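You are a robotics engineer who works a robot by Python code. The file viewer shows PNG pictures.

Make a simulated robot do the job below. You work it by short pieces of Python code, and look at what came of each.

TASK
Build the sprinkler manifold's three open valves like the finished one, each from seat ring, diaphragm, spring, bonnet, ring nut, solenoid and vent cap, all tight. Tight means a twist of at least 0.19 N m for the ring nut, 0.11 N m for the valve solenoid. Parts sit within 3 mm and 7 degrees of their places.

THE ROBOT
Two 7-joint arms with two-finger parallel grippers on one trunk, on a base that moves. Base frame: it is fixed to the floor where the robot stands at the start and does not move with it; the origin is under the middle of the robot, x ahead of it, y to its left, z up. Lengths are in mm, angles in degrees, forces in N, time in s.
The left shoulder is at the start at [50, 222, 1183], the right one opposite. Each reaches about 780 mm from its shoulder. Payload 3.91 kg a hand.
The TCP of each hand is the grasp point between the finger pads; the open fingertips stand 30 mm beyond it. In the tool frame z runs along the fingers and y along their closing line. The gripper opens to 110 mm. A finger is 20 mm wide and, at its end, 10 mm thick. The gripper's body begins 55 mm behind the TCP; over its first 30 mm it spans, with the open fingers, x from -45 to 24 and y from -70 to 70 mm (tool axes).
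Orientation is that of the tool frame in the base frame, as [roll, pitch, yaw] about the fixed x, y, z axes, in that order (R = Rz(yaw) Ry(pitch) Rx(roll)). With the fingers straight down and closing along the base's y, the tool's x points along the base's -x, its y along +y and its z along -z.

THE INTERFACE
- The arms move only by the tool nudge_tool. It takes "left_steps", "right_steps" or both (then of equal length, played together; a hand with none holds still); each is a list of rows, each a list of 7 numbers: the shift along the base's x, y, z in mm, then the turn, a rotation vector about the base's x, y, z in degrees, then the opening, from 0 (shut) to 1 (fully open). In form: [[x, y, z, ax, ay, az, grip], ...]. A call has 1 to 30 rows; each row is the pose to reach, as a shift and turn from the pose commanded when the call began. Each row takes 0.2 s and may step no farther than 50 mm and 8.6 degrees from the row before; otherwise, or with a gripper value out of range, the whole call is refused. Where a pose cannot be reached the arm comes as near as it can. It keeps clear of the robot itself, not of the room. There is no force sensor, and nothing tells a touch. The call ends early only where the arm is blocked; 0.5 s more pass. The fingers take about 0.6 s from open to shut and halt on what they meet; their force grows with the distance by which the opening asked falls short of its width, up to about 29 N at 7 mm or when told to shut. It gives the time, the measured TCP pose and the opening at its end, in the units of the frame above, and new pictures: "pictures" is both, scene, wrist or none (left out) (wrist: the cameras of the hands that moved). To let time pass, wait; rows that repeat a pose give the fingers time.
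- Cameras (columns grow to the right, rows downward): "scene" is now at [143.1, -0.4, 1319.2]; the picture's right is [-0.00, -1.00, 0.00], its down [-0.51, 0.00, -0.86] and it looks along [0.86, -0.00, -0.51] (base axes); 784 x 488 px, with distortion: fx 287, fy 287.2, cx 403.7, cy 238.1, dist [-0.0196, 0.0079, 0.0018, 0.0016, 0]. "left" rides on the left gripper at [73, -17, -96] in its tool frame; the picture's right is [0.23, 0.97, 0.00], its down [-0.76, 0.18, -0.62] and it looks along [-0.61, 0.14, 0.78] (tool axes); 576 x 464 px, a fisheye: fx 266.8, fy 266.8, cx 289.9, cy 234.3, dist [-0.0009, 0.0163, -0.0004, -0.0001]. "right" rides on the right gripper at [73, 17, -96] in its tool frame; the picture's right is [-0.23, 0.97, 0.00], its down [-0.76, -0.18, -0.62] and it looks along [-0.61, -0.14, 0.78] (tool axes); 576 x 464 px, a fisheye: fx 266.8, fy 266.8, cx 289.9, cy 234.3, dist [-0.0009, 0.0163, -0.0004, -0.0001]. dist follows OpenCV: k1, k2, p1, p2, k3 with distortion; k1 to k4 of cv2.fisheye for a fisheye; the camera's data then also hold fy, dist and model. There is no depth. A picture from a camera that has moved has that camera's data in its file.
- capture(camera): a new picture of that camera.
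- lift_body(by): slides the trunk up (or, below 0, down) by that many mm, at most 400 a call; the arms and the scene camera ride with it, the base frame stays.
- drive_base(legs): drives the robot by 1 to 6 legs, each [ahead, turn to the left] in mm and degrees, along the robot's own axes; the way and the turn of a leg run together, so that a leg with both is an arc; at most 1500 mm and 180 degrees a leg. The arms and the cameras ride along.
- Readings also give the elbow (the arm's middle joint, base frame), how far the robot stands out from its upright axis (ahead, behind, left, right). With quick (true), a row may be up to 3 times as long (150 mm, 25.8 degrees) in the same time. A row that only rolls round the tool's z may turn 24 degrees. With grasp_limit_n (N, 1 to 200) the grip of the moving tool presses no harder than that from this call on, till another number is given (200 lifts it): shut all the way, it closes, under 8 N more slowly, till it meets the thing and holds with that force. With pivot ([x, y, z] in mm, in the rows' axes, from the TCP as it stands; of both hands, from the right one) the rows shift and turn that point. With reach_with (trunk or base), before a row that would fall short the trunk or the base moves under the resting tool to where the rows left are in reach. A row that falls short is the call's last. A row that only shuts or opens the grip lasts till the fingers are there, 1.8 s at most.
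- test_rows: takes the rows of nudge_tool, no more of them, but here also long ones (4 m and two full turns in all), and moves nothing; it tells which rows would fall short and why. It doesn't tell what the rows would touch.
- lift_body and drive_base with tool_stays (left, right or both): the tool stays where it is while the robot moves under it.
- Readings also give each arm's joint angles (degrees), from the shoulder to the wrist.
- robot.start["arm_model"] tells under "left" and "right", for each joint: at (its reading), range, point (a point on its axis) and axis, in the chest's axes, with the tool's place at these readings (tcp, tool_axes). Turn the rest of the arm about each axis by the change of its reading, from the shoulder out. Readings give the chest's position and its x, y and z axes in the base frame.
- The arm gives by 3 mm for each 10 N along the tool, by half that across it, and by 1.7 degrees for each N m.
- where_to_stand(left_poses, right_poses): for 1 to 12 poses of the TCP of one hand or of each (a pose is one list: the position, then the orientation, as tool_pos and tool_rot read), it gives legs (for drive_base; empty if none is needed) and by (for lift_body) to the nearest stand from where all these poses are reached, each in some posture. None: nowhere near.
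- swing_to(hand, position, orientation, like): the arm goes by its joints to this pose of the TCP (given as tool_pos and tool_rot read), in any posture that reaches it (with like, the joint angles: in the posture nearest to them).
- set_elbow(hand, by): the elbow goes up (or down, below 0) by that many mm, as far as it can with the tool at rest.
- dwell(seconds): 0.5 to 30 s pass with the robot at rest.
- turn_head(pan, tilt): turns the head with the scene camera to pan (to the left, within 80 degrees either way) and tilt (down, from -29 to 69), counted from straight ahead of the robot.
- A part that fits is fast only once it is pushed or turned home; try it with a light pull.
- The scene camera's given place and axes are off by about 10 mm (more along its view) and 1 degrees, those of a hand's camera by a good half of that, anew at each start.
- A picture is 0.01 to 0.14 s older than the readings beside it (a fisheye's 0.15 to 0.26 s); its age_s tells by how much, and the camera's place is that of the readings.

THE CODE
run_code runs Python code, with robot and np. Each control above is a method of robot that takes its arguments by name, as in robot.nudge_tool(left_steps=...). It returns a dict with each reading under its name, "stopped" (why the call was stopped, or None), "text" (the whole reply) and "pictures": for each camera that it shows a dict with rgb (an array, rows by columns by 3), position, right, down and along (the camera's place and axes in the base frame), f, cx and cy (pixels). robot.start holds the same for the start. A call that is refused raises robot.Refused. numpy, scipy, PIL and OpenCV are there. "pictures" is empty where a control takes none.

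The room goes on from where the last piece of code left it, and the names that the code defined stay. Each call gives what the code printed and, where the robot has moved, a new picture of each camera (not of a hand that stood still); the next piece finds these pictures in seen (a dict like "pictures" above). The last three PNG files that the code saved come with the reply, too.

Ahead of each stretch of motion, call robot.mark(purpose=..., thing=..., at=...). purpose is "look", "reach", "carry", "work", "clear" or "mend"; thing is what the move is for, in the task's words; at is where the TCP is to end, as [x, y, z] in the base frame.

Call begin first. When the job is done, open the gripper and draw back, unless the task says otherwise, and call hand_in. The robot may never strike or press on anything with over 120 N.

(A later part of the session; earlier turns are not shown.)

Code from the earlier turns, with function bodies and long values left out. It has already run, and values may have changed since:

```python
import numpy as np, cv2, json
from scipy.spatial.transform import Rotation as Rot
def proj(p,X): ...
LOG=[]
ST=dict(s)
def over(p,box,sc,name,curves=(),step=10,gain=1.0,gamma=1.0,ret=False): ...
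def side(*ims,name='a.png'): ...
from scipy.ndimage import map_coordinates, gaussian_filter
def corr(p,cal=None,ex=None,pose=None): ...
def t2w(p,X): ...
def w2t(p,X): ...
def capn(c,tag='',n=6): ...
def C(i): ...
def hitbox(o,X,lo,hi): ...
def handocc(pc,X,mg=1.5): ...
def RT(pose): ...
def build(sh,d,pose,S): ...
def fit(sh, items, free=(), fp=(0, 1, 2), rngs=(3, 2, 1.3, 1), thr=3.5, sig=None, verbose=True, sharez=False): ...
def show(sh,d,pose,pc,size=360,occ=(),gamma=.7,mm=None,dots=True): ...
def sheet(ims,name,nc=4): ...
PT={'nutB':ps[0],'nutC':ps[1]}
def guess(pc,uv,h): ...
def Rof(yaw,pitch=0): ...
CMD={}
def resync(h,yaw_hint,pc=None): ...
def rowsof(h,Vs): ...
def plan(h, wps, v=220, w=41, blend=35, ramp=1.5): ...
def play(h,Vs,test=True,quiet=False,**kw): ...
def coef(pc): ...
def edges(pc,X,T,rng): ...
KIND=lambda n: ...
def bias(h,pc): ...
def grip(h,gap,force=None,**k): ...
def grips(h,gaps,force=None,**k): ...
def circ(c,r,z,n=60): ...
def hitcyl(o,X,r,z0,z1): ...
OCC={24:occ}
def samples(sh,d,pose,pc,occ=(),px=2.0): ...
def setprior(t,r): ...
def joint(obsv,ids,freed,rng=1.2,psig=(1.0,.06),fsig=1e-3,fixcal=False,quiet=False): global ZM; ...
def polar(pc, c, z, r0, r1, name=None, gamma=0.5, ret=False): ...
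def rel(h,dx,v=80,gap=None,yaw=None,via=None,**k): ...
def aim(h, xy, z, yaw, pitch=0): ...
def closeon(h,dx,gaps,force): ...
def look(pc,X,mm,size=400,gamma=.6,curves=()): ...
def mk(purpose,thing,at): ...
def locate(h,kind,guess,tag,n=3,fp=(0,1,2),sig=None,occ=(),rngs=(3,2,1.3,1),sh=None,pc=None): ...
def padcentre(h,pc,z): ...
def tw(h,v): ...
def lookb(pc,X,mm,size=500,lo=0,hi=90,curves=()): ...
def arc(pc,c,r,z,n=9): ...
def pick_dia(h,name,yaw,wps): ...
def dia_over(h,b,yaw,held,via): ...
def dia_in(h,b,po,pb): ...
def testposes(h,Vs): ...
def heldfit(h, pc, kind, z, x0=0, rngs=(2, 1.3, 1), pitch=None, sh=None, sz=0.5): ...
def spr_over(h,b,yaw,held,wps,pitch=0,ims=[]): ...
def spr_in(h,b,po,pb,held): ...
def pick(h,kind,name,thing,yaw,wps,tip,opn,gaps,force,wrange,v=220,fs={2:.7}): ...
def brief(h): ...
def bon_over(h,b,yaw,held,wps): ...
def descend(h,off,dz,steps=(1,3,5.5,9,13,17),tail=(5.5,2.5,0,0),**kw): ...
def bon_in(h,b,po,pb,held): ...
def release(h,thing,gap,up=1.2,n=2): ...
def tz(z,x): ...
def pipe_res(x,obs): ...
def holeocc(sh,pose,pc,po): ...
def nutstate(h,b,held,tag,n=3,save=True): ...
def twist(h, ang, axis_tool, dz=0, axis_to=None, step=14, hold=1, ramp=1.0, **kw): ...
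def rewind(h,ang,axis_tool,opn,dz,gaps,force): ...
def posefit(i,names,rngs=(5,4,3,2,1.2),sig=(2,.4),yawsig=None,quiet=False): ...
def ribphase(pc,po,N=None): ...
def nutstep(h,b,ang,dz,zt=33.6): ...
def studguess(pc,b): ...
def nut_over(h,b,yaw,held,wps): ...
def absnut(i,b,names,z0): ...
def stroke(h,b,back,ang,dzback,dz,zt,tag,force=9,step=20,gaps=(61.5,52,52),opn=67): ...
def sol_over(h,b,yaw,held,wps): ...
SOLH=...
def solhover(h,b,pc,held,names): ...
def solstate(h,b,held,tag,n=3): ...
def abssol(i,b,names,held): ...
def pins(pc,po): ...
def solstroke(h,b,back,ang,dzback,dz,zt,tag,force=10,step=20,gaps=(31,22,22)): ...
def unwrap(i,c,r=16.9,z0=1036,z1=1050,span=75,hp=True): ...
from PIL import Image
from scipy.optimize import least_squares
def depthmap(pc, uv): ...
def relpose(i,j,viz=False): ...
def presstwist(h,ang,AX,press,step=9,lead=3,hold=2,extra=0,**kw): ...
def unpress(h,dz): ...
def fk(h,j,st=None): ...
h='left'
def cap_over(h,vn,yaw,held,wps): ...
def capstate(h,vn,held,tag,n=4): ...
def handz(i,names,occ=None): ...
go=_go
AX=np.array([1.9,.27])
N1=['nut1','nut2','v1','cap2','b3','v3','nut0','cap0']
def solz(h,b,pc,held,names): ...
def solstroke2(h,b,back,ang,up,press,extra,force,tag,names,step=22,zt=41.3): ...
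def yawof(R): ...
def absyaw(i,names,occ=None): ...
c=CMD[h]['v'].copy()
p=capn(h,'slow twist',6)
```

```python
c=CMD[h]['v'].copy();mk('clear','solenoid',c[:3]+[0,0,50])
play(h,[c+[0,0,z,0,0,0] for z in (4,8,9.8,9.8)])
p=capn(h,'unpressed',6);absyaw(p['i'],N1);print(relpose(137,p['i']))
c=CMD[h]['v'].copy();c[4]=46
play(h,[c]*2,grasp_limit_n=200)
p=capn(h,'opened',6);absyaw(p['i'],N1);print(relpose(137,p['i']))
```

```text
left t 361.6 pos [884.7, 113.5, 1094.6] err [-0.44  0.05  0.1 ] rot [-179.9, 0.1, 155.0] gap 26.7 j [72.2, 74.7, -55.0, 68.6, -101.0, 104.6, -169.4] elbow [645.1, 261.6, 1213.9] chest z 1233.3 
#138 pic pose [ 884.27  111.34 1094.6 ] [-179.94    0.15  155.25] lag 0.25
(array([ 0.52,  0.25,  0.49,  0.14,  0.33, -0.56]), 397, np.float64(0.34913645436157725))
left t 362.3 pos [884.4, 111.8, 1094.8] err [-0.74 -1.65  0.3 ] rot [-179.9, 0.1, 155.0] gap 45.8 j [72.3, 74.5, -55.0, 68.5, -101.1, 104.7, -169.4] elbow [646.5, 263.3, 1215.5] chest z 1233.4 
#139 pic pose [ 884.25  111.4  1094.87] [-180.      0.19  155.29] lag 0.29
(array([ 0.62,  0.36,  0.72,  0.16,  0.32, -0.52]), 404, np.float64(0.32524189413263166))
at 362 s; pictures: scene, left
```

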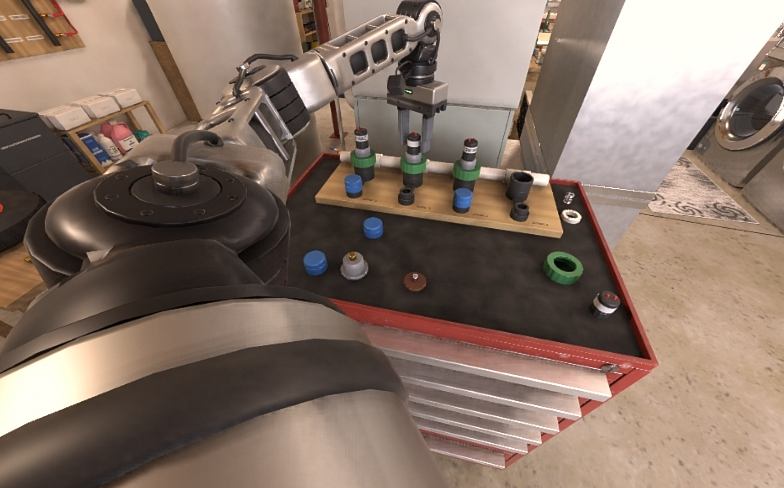

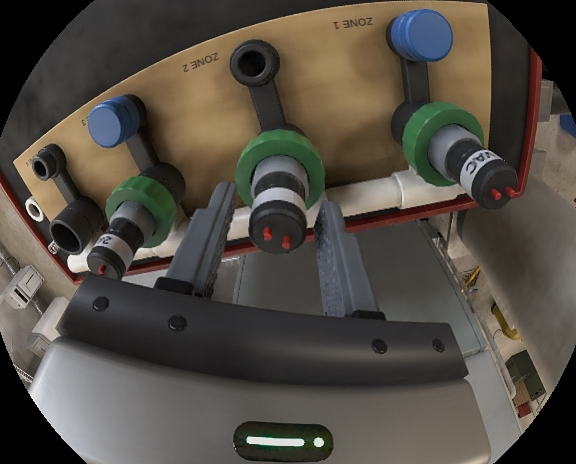

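```python
mk('work','solenoid',CMD[h]['v'][:3])
rewind(h,62,AX,37,0,[31,20,20],29)
p0=capn(h,'regrip',4);absyaw(p0['i'],N1)
c=CMD[h]['v'].copy()
play(h,[c+[0,0,z,0,0,0] for z in (2,4,4,4)])
p=capn(h,'pull 4',4);absyaw(p['i'],N1);print(relpose(p0['i'],p['i']))
side(over(C(p0['i']),(210,125,345,275),4,None,gamma=.7,ret=True),over(C(p['i']),(210,125,345,275),4,None,gamma=.7,ret=True))
```

```text
left t 365.3 pos [884.3, 115.2, 1093.9] err [-0.91 -0.23 -0.6 ] rot [-180.0, 0.2, -142.9] gap 27.2 j [70.5, 74.4, -52.6, 68.5, -102.1, 105.1, -107.5] elbow [646.6, 260.5, 1214.7] chest z 1233.4 
#140 pic pose [ 884.52  113.11 1094.14] [-179.92    0.53 -142.61] lag 0.39
left t 366.2 pos [884.5, 115.4, 1094.1] err [-0.71 -0.03 -4.4 ] rot [-180.0, 0.0, -142.9] gap 27.1 j [70.6, 74.4, -52.5, 68.6, -102.1, 105.3, -107.4] elbow [646.6, 260.5, 1214.7] chest z 1233.7 
#141 pic pose [ 884.63  113.25 1094.25] [ 179.95    0.4  -142.61] lag 0.39
(array([0.02, 0.16, 0.52, 0.03, 0.09, 0.02]), 320, np.float64(0.17292724185100977))
at 366 s; pictures: scene, left, a.png
```

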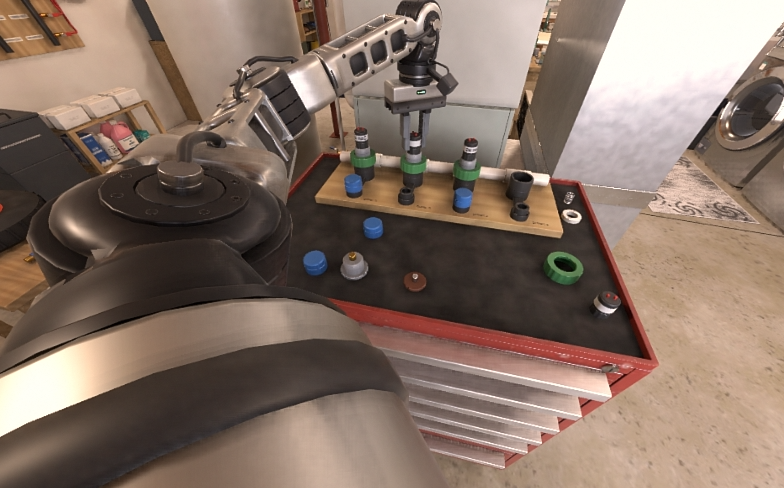

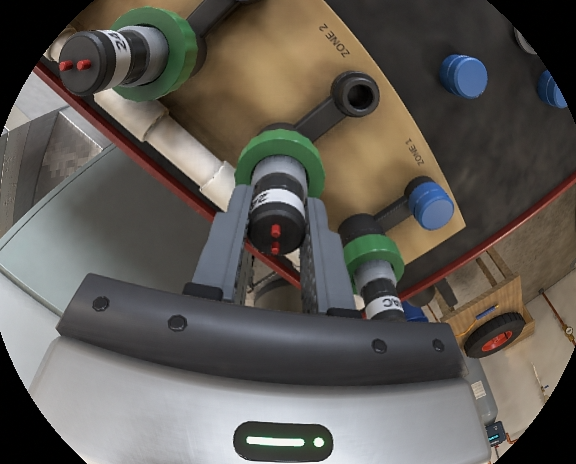

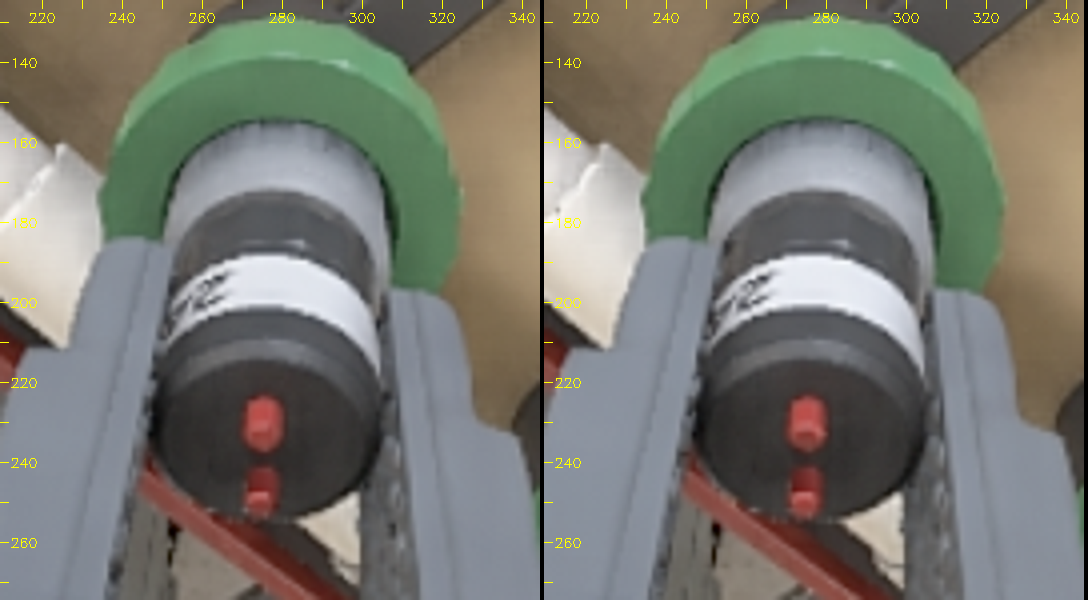

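```python
def loadtwist(h,ang,AX,dz,step=8,lead=2,tail=(3.5,2,1,.4,0,0),**kw):
    c0=CMD[h]['v'].copy();a=np.r_[AX[:2],0];A=(c0[:3]+Rof(c0[3])@a)[:2]
    n=int(np.ceil((ang-tail[0]-7)/step));an=[0,3]+list(np.linspace(3,ang-tail[0]-4,n+1)[1:])+[ang-t for t in tail];Vs=[]
    for k,s_ in enumerate(an):
        v=c0.copy();v[3]-=s_;v[:2]=A-(Rof(v[3])@a)[:2];v[2]+=dz*min(1,(k+1)/lead);Vs.append(v)
    return play(h,Vs,**kw)
a0=pins(C(141),t2w(C(141),[1.7,.25,41.6]))
loadtwist(h,59,AX,4.5)
pc,po,pn,im=solstate(h,'b1',np.array([1.7,.25,41.8]),'pull twist',8);print('slip',(pins(pc,po)-a0+60)%180-60);absyaw(pc['i'],N1);print(CMD[h]['v'])
side(over(C(141),(230,135,325,215),6,None,gamma=1,ret=True),over(pc,(230,135,325,215),6,None,gamma=1,ret=True))
```

```text
left t 369.3 pos [886.0, 113.3, 1095.9] err [ 0.81 -0.24 -7.1 ] rot [-179.8, -0.1, 157.9] gap 26.7 j [71.9, 74.2, -53.8, 68.4, -101.8, 105.4, -166.4] elbow [646.2, 259.6, 1216.1] chest z 1232.7 
#142 pull twist at [ 884.71  114.09 1053.38] in pads [ 0.03  0.28 42.23] n 153/160 mad 0.25
#142 nut at [ 884.73  114.54 1016.74] in pads [ 0.13  0.76 78.87] n 153/168 mad 0.37
sol minus nut [-0.02 -0.45 36.64] yaw lag -0.01 pins 13.2
slip 3.5
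#142 pic pose [ 884.4   111.27 1094.86] [-179.84   -0.3   159.68] lag 1.68
[ 885.19  113.54 1103.    158.     20.      0.  ]
at 369 s; pictures: scene, left, a.png
```

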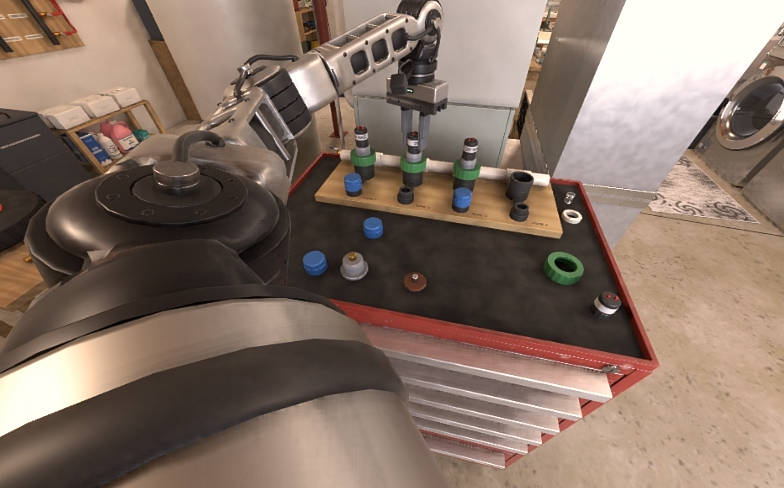

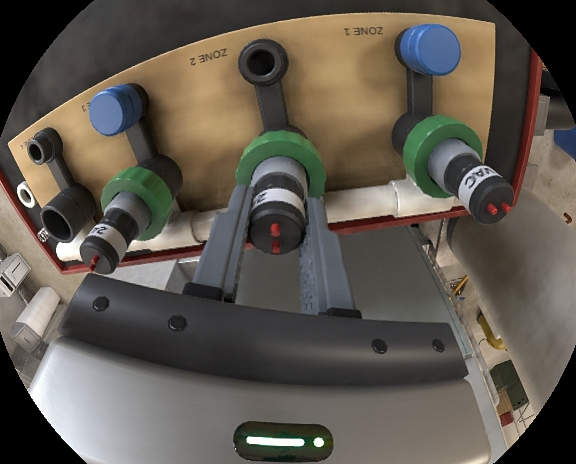

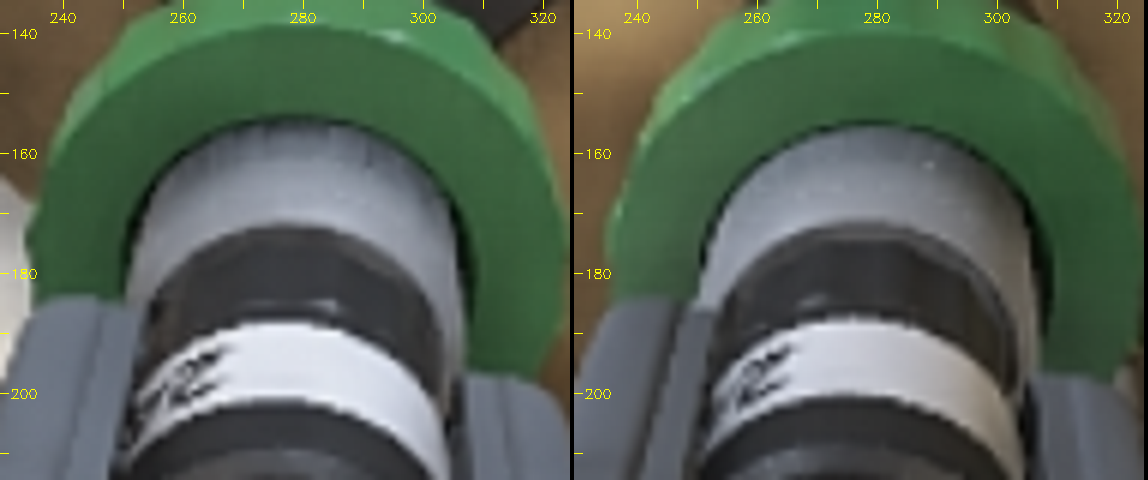

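```python
for j in (130,132,134,136,139): print(j,relpose(j,142))
side(over(C(136),(0,0,576,300),1.4,None,ret=True),over(C(142),(0,0,576,300),1.4,None,ret=True))
```

```text
130 (array([ 0.53, -0.54, -2.84, -0.25,  0.46,  1.03]), 392, np.float64(0.5915023699427001))
132 (array([ 0.28, -0.42, -1.51, -0.1 ,  0.35,  1.04]), 375, np.float64(0.584104590810437))
134 (array([-0.14, -0.09, -0.17, -0.16,  0.1 ,  0.99]), 407, np.float64(0.49343399560171547))
136 (array([-1.12, -0.24,  0.69,  0.13, -0.17,  1.05]), 367, np.float64(0.6633319477158899))
139 (array([-1.73, -0.38, -1.33, -0.34, -0.42,  4.36]), 249, np.float64(1.3820742526160026))
at 369 s; pictures: a.png
```

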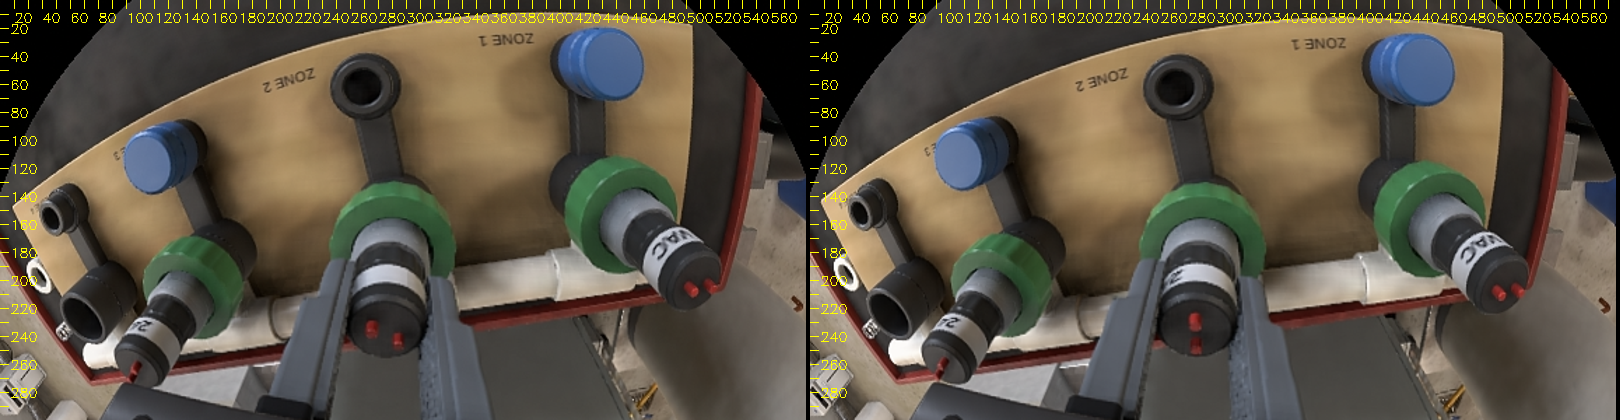

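```python
def relpose2(i,j,viz=False,fixT=None):
    a=corr(LOG[i]);b=corr(LOG[j]);nz=lambda p:(lambda g:np.clip(128+200*(np.log(g+8.)-gaussian_filter(np.log(g+8.),6)),0,255).astype(np.uint8))(cv2.cvtColor(p['rgb'],cv2.COLOR_RGB2GRAY))
    ga,gb=nz(a),nz(b);yy,xx=np.mgrid[:464,:576];m=(np.hypot(xx-290,yy-234)<285)
    m&=~((yy>265)&(xx<480)&(xx>15))&~((xx>170)&(xx<375)&(yy>120))
    bm=np.zeros((464,576),np.uint8)
    G=np.array([(x,y,z) for x in np.arange(765,975,4.) for y in np.arange(-215,320,4.) for z in(975,)]+[(PT[k][0]+dx,PT[k][1]+dy,z) for k in('b1','b2','b3','nut0') for dx in(-22,0,22) for dy in(-22,0,22) for z in np.arange(975,1100,4.)]+[(PT[k][0]+dx,PT[k][1]+dy,z) for k in('v1','v2','v3','cap0') for dx in(-15,0,15) for dy in(-15,0,15) for z in np.arange(975,1015,4.)]+[(945,y,1005) for y in np.arange(-215,320,4.)])
    for u in proj(a,G): cv2.circle(bm,(int(u[0]),int(u[1])),11,1,-1)
    m&=bm==0
    pts=cv2.goodFeaturesToTrack(ga,400,.01,5,mask=m.astype(np.uint8))
    p2,st,_=cv2.calcOpticalFlowPyrLK(ga,gb,pts,None,winSize=(15,15),maxLevel=2);p1,st2,_=cv2.calcOpticalFlowPyrLK(gb,ga,p2,None,winSize=(15,15),maxLevel=2)
    k=(st[:,0]>0)&(st2[:,0]>0)&(np.linalg.norm(p1-pts,axis=2)[:,0]<.15);u=pts[k,0].astype(float);w=p2[k,0].astype(float);X=depthmap(a,u);T=a['T'];Rt=a['Rt']
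    res=lambda x:(proj(corr(LOG[i],pose=(T+x[:3],Rot.from_rotvec(np.radians(x[3:])).as_matrix()@Rt)),X)-w).ravel()
    r=least_squares(lambda x:np.r_[res(x),x[:3]*.1],np.zeros(6),loss='cauchy',f_scale=.15);e=np.hypot(*res(r.x).reshape(-1,2).T)
    if viz:
        im=cv2.resize(a['rgb'],None,fx=2,fy=2)
        for p_,e_ in zip(u,e): cv2.circle(im,(int(p_[0]*2),int(p_[1]*2)),3,(0,255,0) if e_<.3 else (255,0,0),1)
        Image.fromarray(im).save('a.png')
    return np.round(r.x,2),len(u),round(float(np.median(e)),2)
for j in (130,132,134,136,137,138,139,142): print(j,LOG[j]['tag'],relpose2(136,j,j==142))
for j in (99,101,103,106,108,111,116,118): print(j,LOG[j]['tag'],relpose2(103,j))
```

```text
130 sol 330 (array([1.02, 2.31, 0.66, 0.36, 0.23, 0.01]), 80, 0.18)
132 sol 662 (array([1.35, 1.  , 1.26, 0.22, 0.13, 0.04]), 82, 0.13)
134 sol 994 (array([ 1.47, -0.28,  1.74,  0.25,  0.32,  0.08]), 79, 0.1)
136 sol 1264 (array([0., 0., 0., 0., 0., 0.]), 87, 0.0)
137 slow twist (array([ 6.77, -0.04, -0.75,  0.11, -0.03, -2.65]), 30, 0.27)
138 unpressed (array([ 9.75, -0.11,  0.24,  0.23,  0.36, -3.18]), 22, 0.23)
139 opened (array([ 9.3 ,  0.05,  0.37,  0.23,  0.33, -3.15]), 26, 0.25)
142 pull twist (array([11.32,  0.01,  5.27,  0.31,  0.6 ,  0.39]), 77, 0.21)
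99 sol 332 (array([-0.39, -0.17,  1.69, -0.02, -0.16, -0.19]), 78, 0.22)
101 sol 666 (array([-0.2 ,  0.3 ,  1.58, -0.01, -0.06, -0.12]), 85, 0.21)
103 sol 1000 (array([0., 0., 0., 0., 0., 0.]), 106, 0.0)
106 sol 1334 (array([-0.11,  0.69, -1.02, -0.04,  0.15, -0.08]), 90, 0.22)
108 sol 1668 (array([-0.44, -0.12, -1.98, -0.27,  0.01, -0.2 ]), 76, 0.18)
111 sol 2002 (array([-0.45, -0.17, -1.87,  0.01,  0.13, -0.08]), 89, 0.22)
116 sol press (array([-0.79, -1.15, -2.64, -0.31, -0.13,  0.39]), 79, 0.16)
118 sol press2 (array([-0.56, -1.13, -2.83, -0.23, -0.09,  0.37]), 78, 0.2)
at 369 s; pictures: a.png
```

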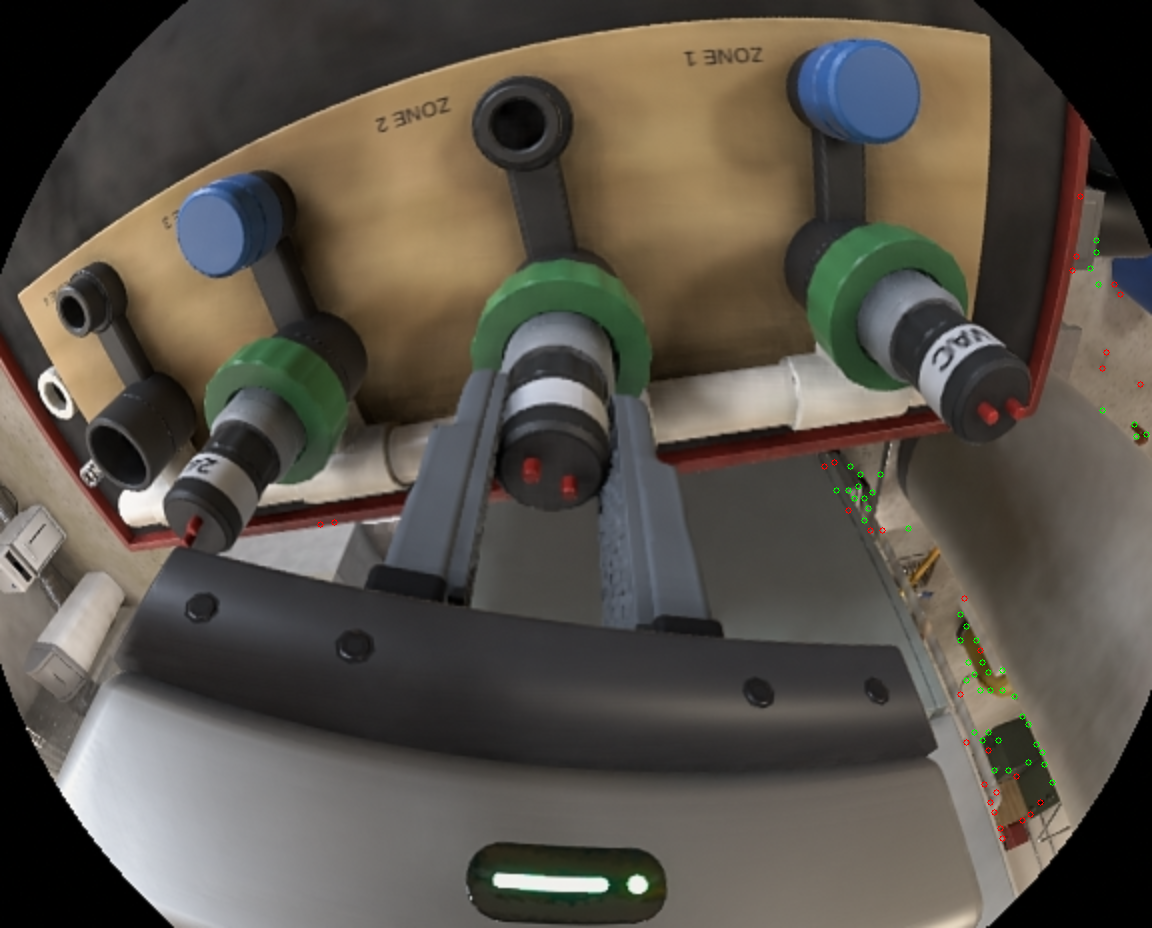

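```python
def anag(i,j,box=None,sc=2):
    g=lambda k:(255*(cv2.cvtColor(LOG[k]['rgb'],cv2.COLOR_RGB2GRAY)/255.)**.6).astype(np.uint8)
    im=np.dstack([g(i),g(j),g(j)])
    if box: im=im[box[1]:box[3],box[0]:box[2]]
    return cv2.resize(im,None,fx=sc,fy=sc,interpolation=cv2.INTER_CUBIC)
Image.fromarray(anag(136,142,sc=2.4)).save('a.png')
s=capn('scene','pulled',6);print(s['i'],s['position'],LOG[114]['position'])
Image.fromarray(anag(114,s['i'],(270,100,680,380),3.5)).save('b.png')
```

```text
143 [ 310.4   -3.9 1346.6] [ 307.4   -4.5 1355.2]
at 369 s; pictures: a.png, b.png
```

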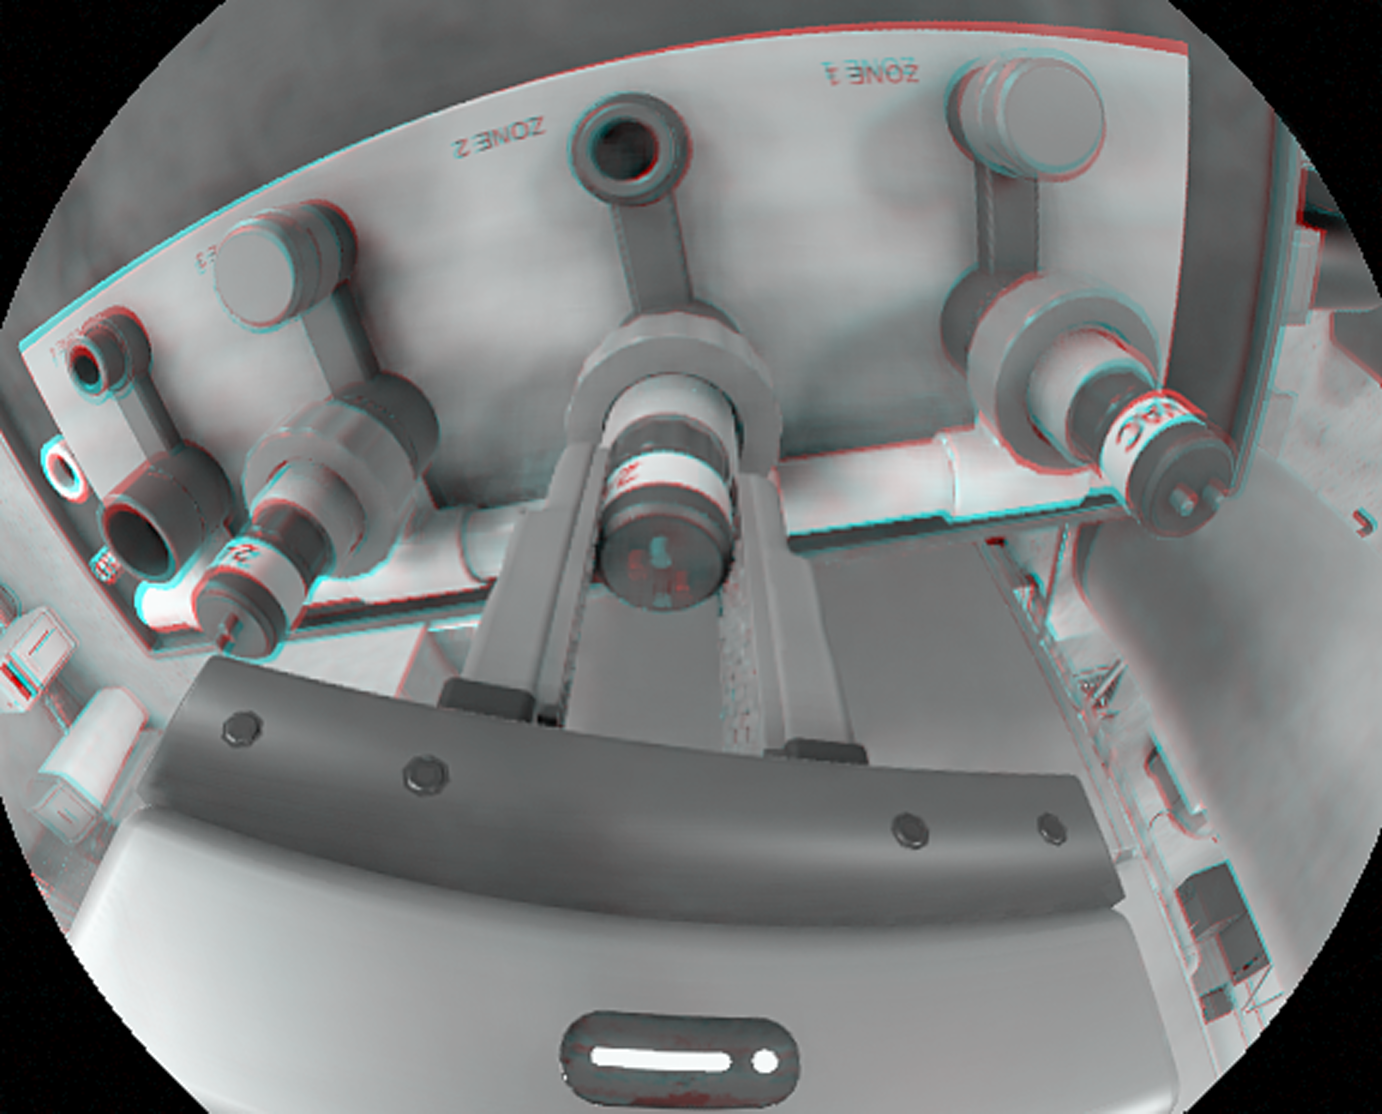

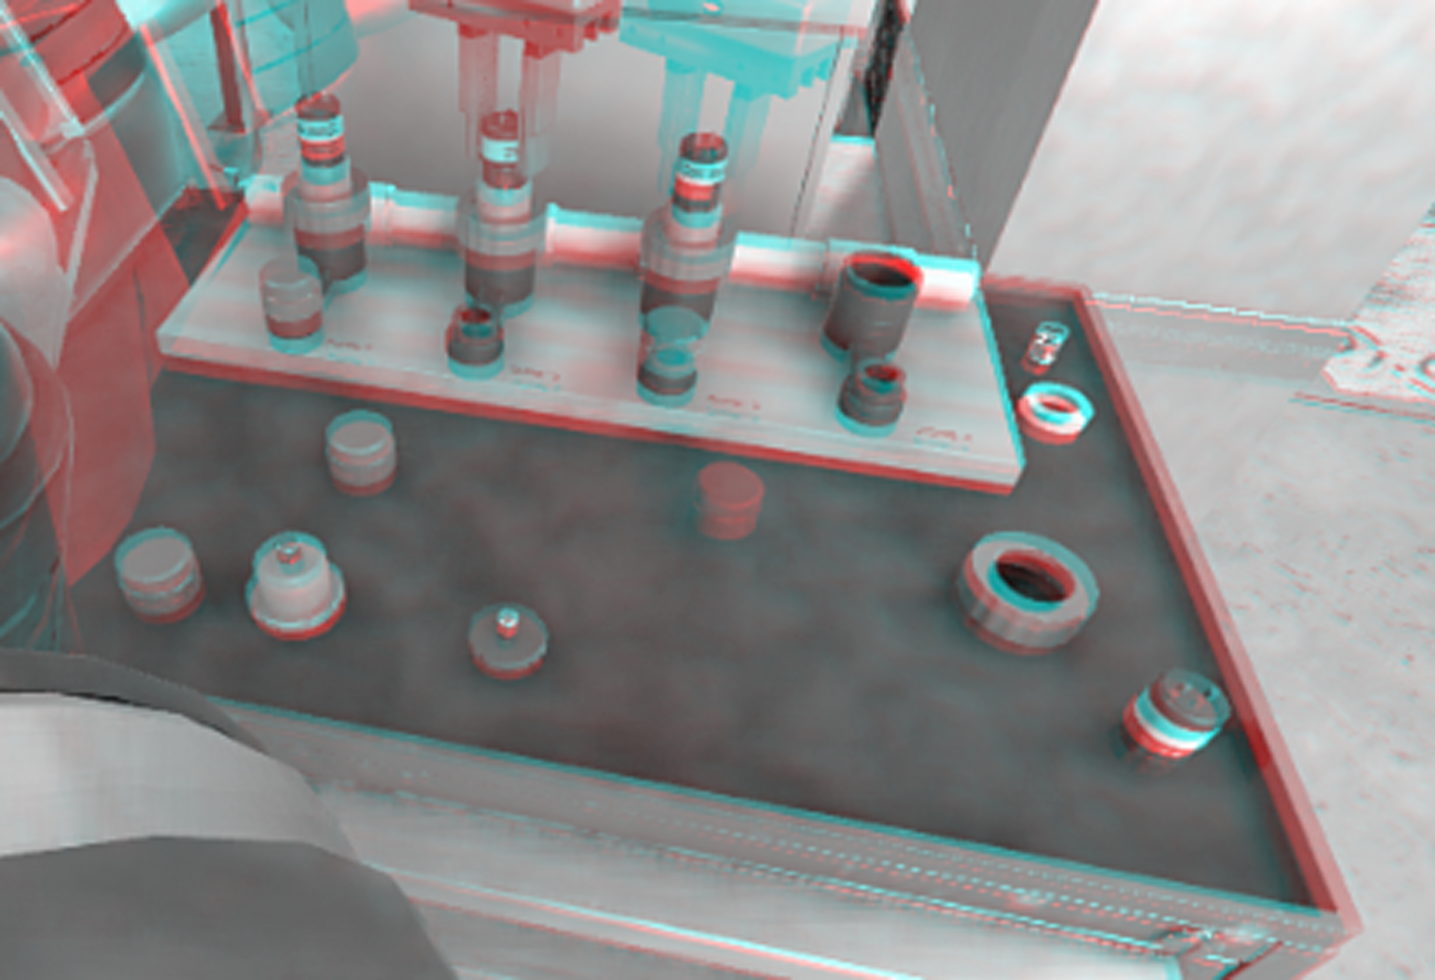

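```python
c=CMD[h]['v'].copy();mk('clear','solenoid',c[:3]+[0,0,40])
play(h,[c-[0,0,z,0,0,0] for z in (3,6,8.2,8.2)])
p1=capn(h,'unpulled',8)
c=CMD[h]['v'].copy();c[4]=46
play(h,[c]*2,grasp_limit_n=200)
p2=capn(h,'opened',8)
for p in(p1,p2): print(relpose(142,p['i']),relpose2(142,p['i']),yawof(corr(p)['Rt']));absyaw(p['i'],N1)
Image.fromarray(anag(142,p2['i'],sc=2.4)).save('a.png')
```

```text
left t 370.2 pos [885.7, 113.4, 1095.5] err [ 0.51 -0.14  0.7 ] rot [-179.8, 0.2, 158.0] gap 26.7 j [71.6, 74.2, -53.8, 68.1, -101.8, 104.9, -166.7] elbow [643.5, 257.4, 1217.7] chest z 1234.1 
left t 371.0 pos [884.2, 113.0, 1094.1] err [-0.99 -0.54 -0.7 ] rot [-179.9, 0.2, 157.9] gap 45.8 j [71.4, 74.5, -53.8, 68.6, -101.5, 104.8, -166.4] elbow [646.0, 258.6, 1214.2] chest z 1233.9 
(array([ 0.04,  0.09, -0.37, -0.01, -0.07, -0.67]), 387, np.float64(0.36363992378940874)) (array([ 0.  , -0.86, -0.48, -0.17, -0.28, -0.54]), 74, 0.23) [-179.89    0.2   158.  ]
#144 pic pose [ 883.83  111.26 1094.74] [-179.96    0.09  159.04] lag 1.04
(array([-1.66,  0.02, -0.35, -0.07, -0.09, -0.76]), 390, np.float64(0.5204240252821655)) (array([-0.88, -2.08,  0.82, -0.22, -0.27, -0.54]), 77, 0.28) [-179.92    0.22  157.97]
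#145 pic pose [ 882.22  111.   1094.78] [-179.98    0.19  158.97] lag 0.97
at 371 s; pictures: scene, left, a.png
```

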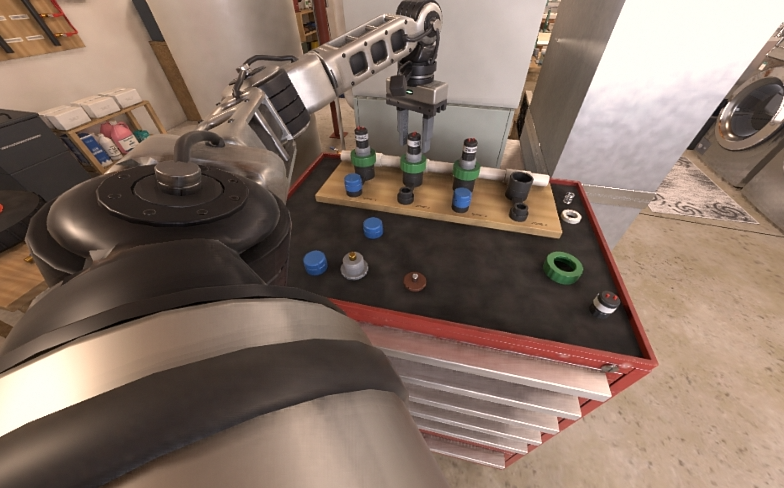

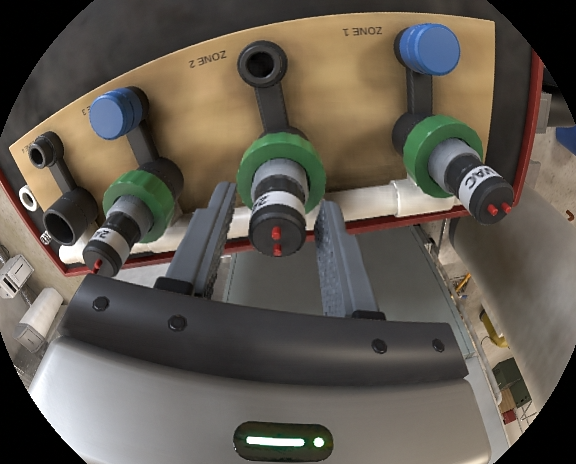

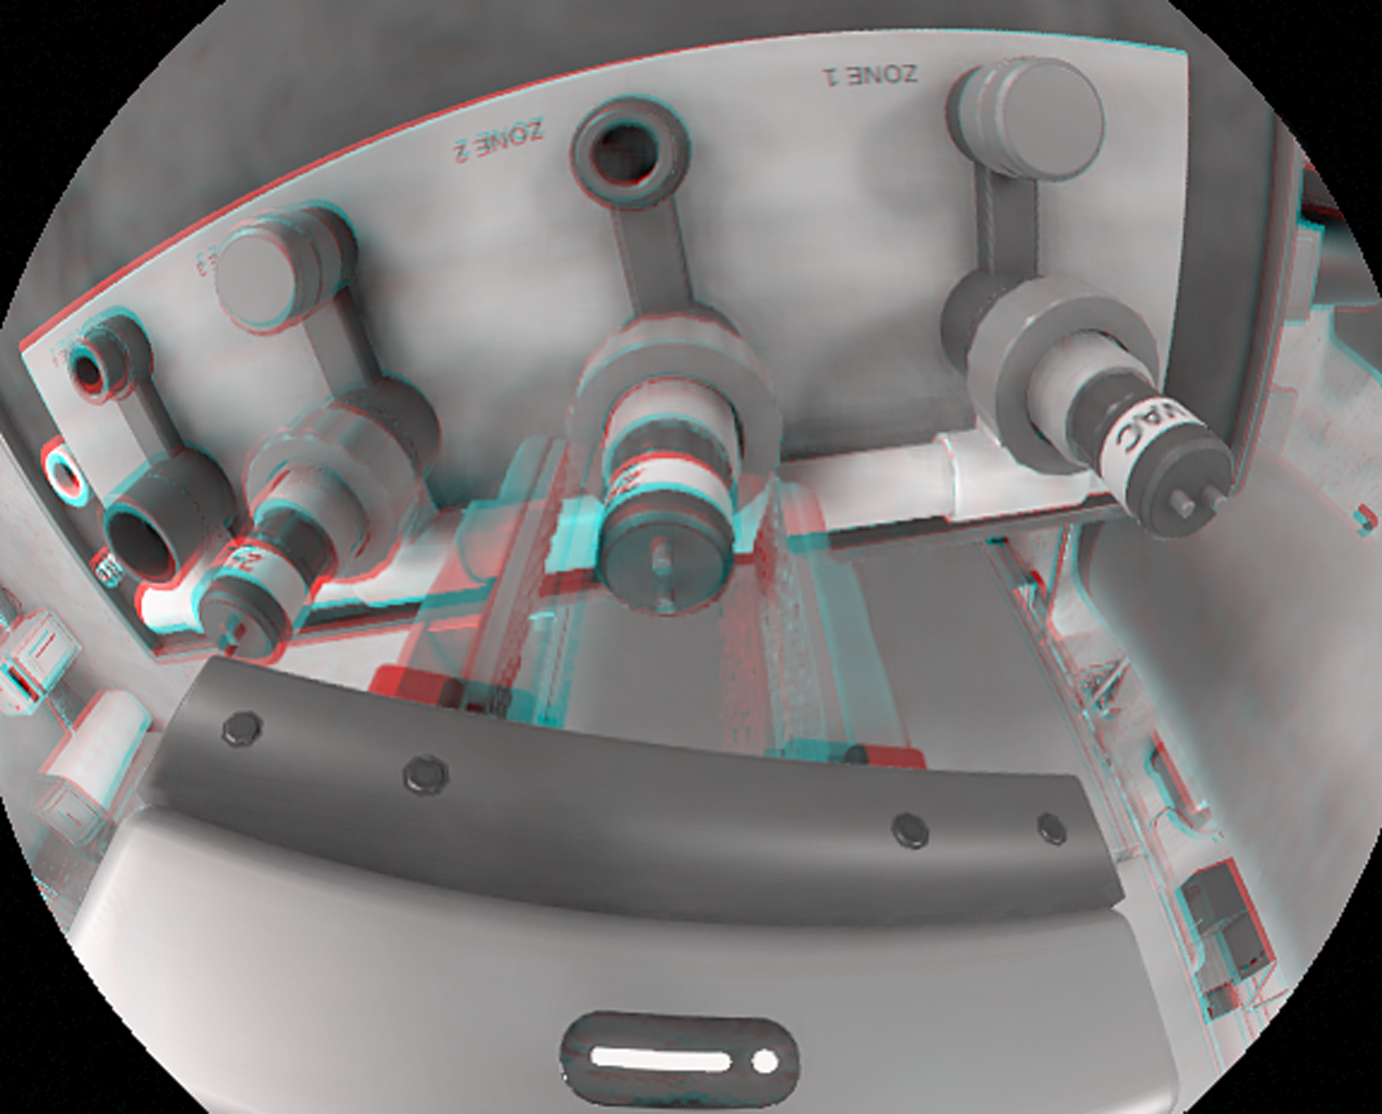

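```python
BOARD=['b1','b2','b3','v1','v2','v3','cap0','cap2','nut0','nut1','nut2']
PT_old={k:PT[k].copy() for k in PT}
def moveboard(ang,c_old,c_new,src=None):
    src=src or {k:PT[k].copy() for k in PT};a=np.radians(ang);R=np.array([[np.cos(a),-np.sin(a)],[np.sin(a),np.cos(a)]])
    for k in BOARD: PT[k]=src[k].copy();PT[k][:2]=R@(src[k][:2]-c_old)+c_new
moveboard(-.68,np.array([882.22,111.0]),np.array([884.0,111.4]),PT_old)
print({k:np.round(PT[k][:2],1).tolist() for k in BOARD})
c=CMD[h]['v'];tg=aim(h,PT['b2'],1094.4,210)+[0.6,1.2,0];mk('reach','solenoid',tg)
go(h,[(c[0],c[1],1142,160,46,0,130),(tg[0],tg[1],1142,208,46),(*tg,210,44,0,80)],v=200,ramp=2,blend=16)
pc=corr(capn(h,'b2 sol pre',4));pc,po=locate(h,'sol',np.r_[PT['b2'][:2],1052.4],'b2 sol pre',pc=pc,rngs=(4,3,2,1.3,1),sig={2:.6},sh=SOLH)
side(show(SOLH,SOLH['d'],po,pc,600));e=w2t(pc,po[:3])[:2]-AX;print(e)
```

```text
{'b1': [884.9, 113.0], 'b2': [887.5, -4.7], 'b3': [890.0, -122.5], 'v1': [810.0, 111.4], 'v2': [812.5, -6.5], 'v3': [815.9, -124.4], 'cap0': [807.3, 229.6], 'cap2': [812.5, -6.5], 'nut0': [882.0, 231.0], 'nut1': [884.9, 113.0], 'nut2': [887.5, -4.7]}
left t 373.7 pos [889.7, -2.8, 1093.9] err [ 0.26  0.13 -0.5 ] rot [180.0, -0.1, -150.2] gap 43.8 j [76.9, 56.7, -55.9, 59.9, -108.3, 106.0, -107.1] elbow [673.7, 174.9, 1211.7] chest z 1240.0 
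#146 b2 sol pre at [ 886.98   -2.26 1051.82] in pads [ 0.27  1.85 42.31] n 182/202 mad 0.25
[-0.13  1.75]
at 374 s; pictures: scene, left, a.png
```

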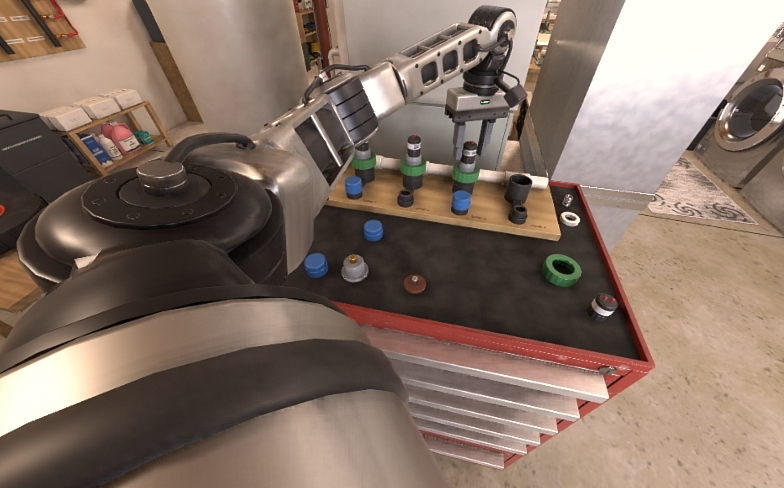

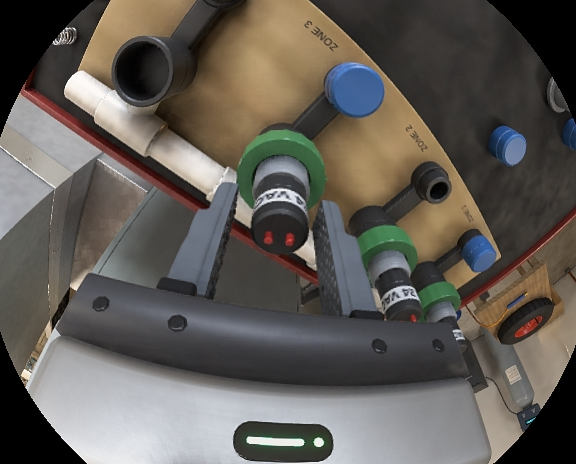

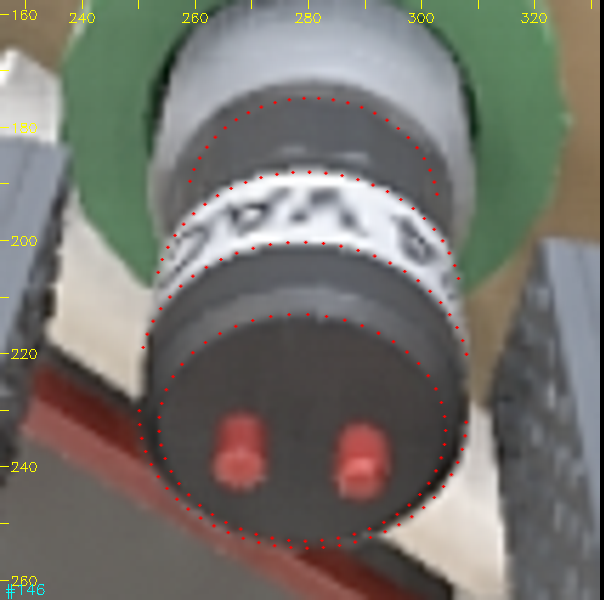

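```python
N2=['nut1','nut2','v1','cap2','b3','v3','nut0','cap0']
closeon(h,tw(h,[e[0]*.5,e[1]*.8,0]),[36,31,20,20],29)
p0=corr(capn(h,'regrip',4));a0=pins(p0,t2w(p0,[1.8,.25,42]))
mk('work','solenoid',CMD[h]['v'][:3])
loadtwist(h,58,AX,6.2)
pc,po,pn,im=solstate(h,'b2',np.array([1.8,.25,42.2]),'pull twist',8);print('slip',(pins(pc,po)-a0+60)%180-60);absyaw(pc['i'],N2);i0=pc['i']
c=CMD[h]['v'].copy();mk('clear','solenoid',c[:3]+[0,0,40])
play(h,[c-[0,0,z,0,0,0] for z in (3,6.2)]+[c+[0,0,-6.2,0,26,0]]*2,grasp_limit_n=200)
p2=capn(h,'opened',8);print(relpose(i0,p2['i']),relpose2(i0,p2['i']));absyaw(p2['i'],N2)
```

```text
left t 375.3 pos [889.1, -2.9, 1093.2] err [ 0.31 -1.21 -1.2 ] rot [-180.0, 0.0, -150.3] gap 27.2 j [76.7, 57.0, -55.8, 60.6, -108.1, 106.1, -106.8] elbow [673.0, 174.8, 1210.1] chest z 1240.0 
left t 378.4 pos [889.8, -3.5, 1094.3] err [ 1.24  0.03 -6.3 ] rot [179.9, 0.0, 152.2] gap 27.2 j [78.9, 57.5, -59.7, 60.7, -106.0, 105.0, -163.8] elbow [673.9, 175.8, 1217.0] chest z 1241.3 
#148 pull twist at [ 886.54   -2.   1055.57] in pads [ 2.32 -0.08 38.77] n 116/173 mad 0.37
#148 nut at [ 889.24   -1.97 1014.88] in pads [-0.09  1.15 79.47] n 122/138 mad 0.25
sol minus nut [-2.7  -0.03 40.7 ] yaw lag 0.21 pins 95.5
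slip 0.9000000000000057
#148 pic pose [ 888.75   -6.91 1093.79] [179.9   -0.19 152.69] lag 0.69
left t 379.4 pos [888.5, -4.5, 1094.5] err [-0.06 -0.97  0.1 ] rot [-180.0, 0.0, 152.1] gap 46.1 j [78.9, 57.3, -59.8, 60.3, -105.9, 104.9, -164.1] elbow [673.2, 174.1, 1217.0] chest z 1240.1 
(array([-0.66, -0.79,  0.6 , -0.14, -0.05, -0.26]), 325, np.float64(0.20565784286770802)) (array([-0.89, -0.82,  0.69, -0.15, -0.11, -0.28]), 69, 0.13)
#149 pic pose [ 888.11   -7.78 1094.33] [179.95  -0.06 152.42] lag 0.42
at 379 s; pictures: scene, left, a.png
```

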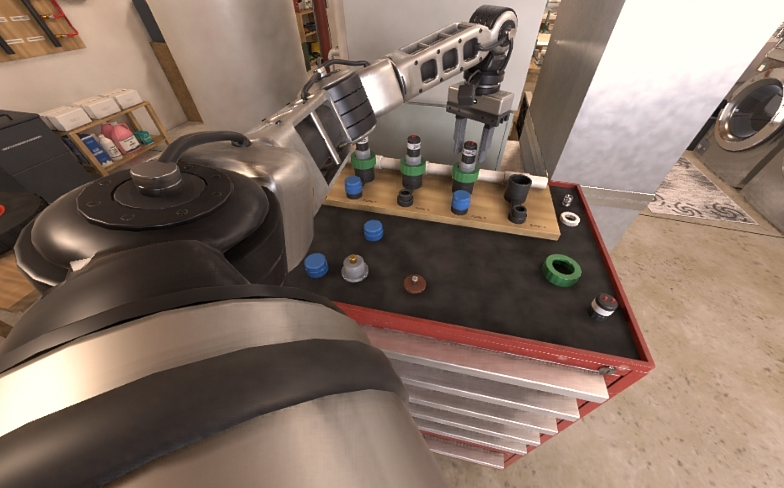

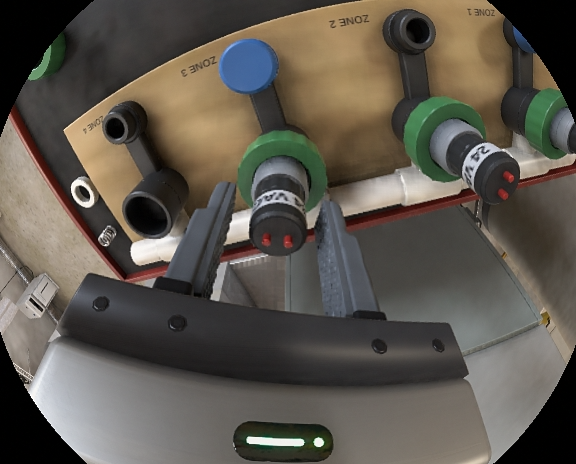

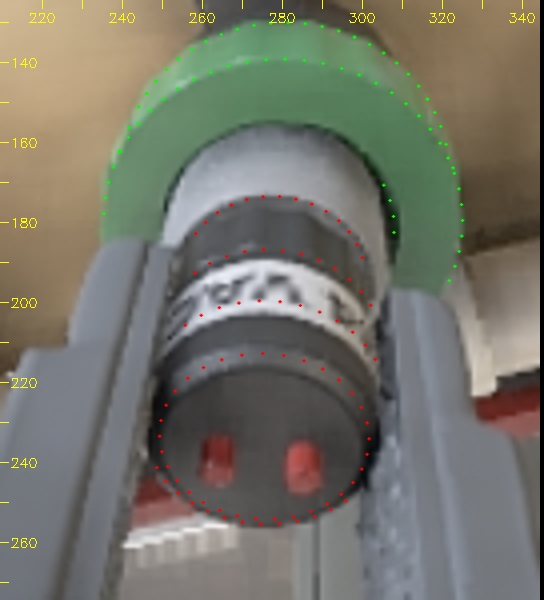

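```python
c=CMD[h]['v']
heldcap=pick(h,'cap','capB','vent cap',180,[(c[0],c[1],1146,152,50,0,150),(815,52,1135,165,52)],8,52,[45,40.5,31,31,31],8,(33,38.5))
print(heldcap)
```

```text
left t 382.4 pos [713.5, 153.6, 995.1] err [ 0.28 -0.59 -0.42] rot [-179.9, -0.3, 180.0] gap 51.2 j [62.9, 106.3, -79.6, 117.2, -90.2, 72.8, -124.1] elbow [544.8, 371.5, 1270.2] chest z 1237.3 
#150 capB pre at [710.76 155.04 957.91] in pads [ 1.26  1.15 37.7 ] n 123/164 mad 0.25
left t 384.4 pos [712.1, 155.1, 994.8] err [-0.24  0.1  -0.72] rot [-179.9, 0.1, 179.7] gap 37.3 j [62.8, 106.7, -79.6, 117.9, -90.6, 72.5, -123.6] elbow [542.0, 370.9, 1269.3] chest z 1237.3 
#151 capB held at [710.69 154.98 958.53] in pads [-0.06  0.03 36.94] n 86/123 mad 0.13
[ 1.45  0.2  36.94]
at 384 s; pictures: scene, left, a.png
```

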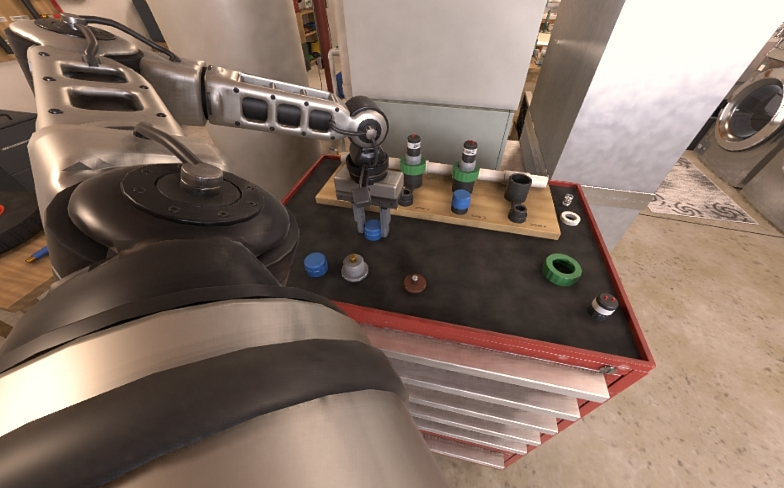

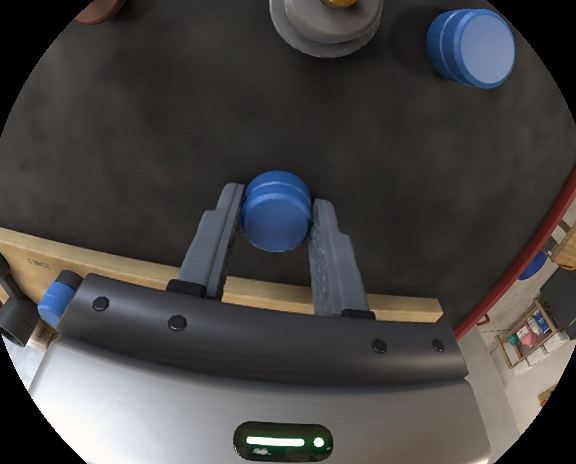

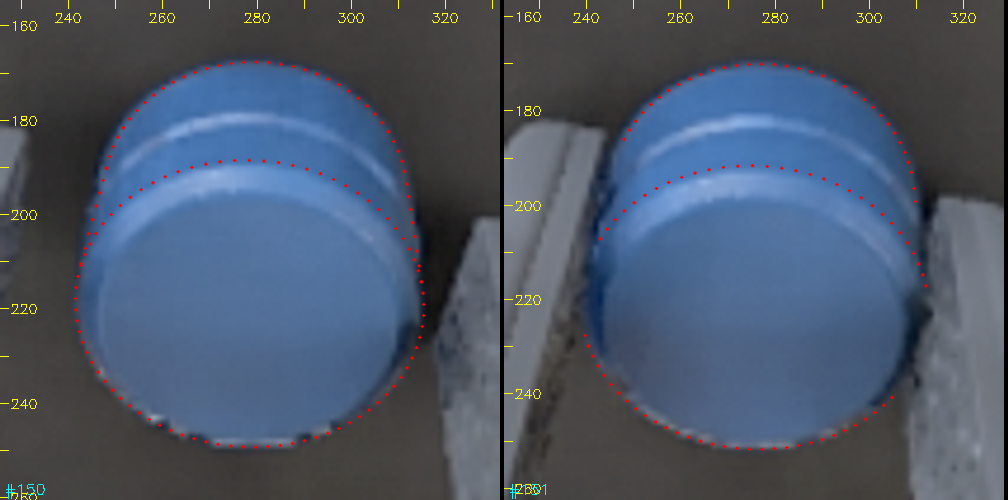

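```python
moveboard(0,np.zeros(2),np.array([-.3,2.0]))
heldcap=np.array([1.4,.2,37.4])
pc,po,pv=cap_over(h,'v1',180,heldcap,[(720,151,1056,180,31)])
```

```text
left t 386.9 pos [811.3, 112.6, 1050.3] err [ 0.21 -0.62  0.4 ] rot [180.0, 0.1, 179.7] gap 37.3 j [65.0, 88.7, -64.2, 93.6, -90.6, 90.7, -130.8] elbow [609.6, 319.8, 1236.7] chest z 1237.3 
#152 cap over v1 at [ 809.78  112.89 1013.75] in pads [-0.05  0.07 36.98] n 87/123 mad 0.25
#152 v1 at [ 811.12  113.77 1001.04] in pads [-1.36  0.95 49.69] n 93/95 mad 0.13
offset [  1.34   0.88 -12.71]
at 387 s; pictures: scene, left, a.png
```

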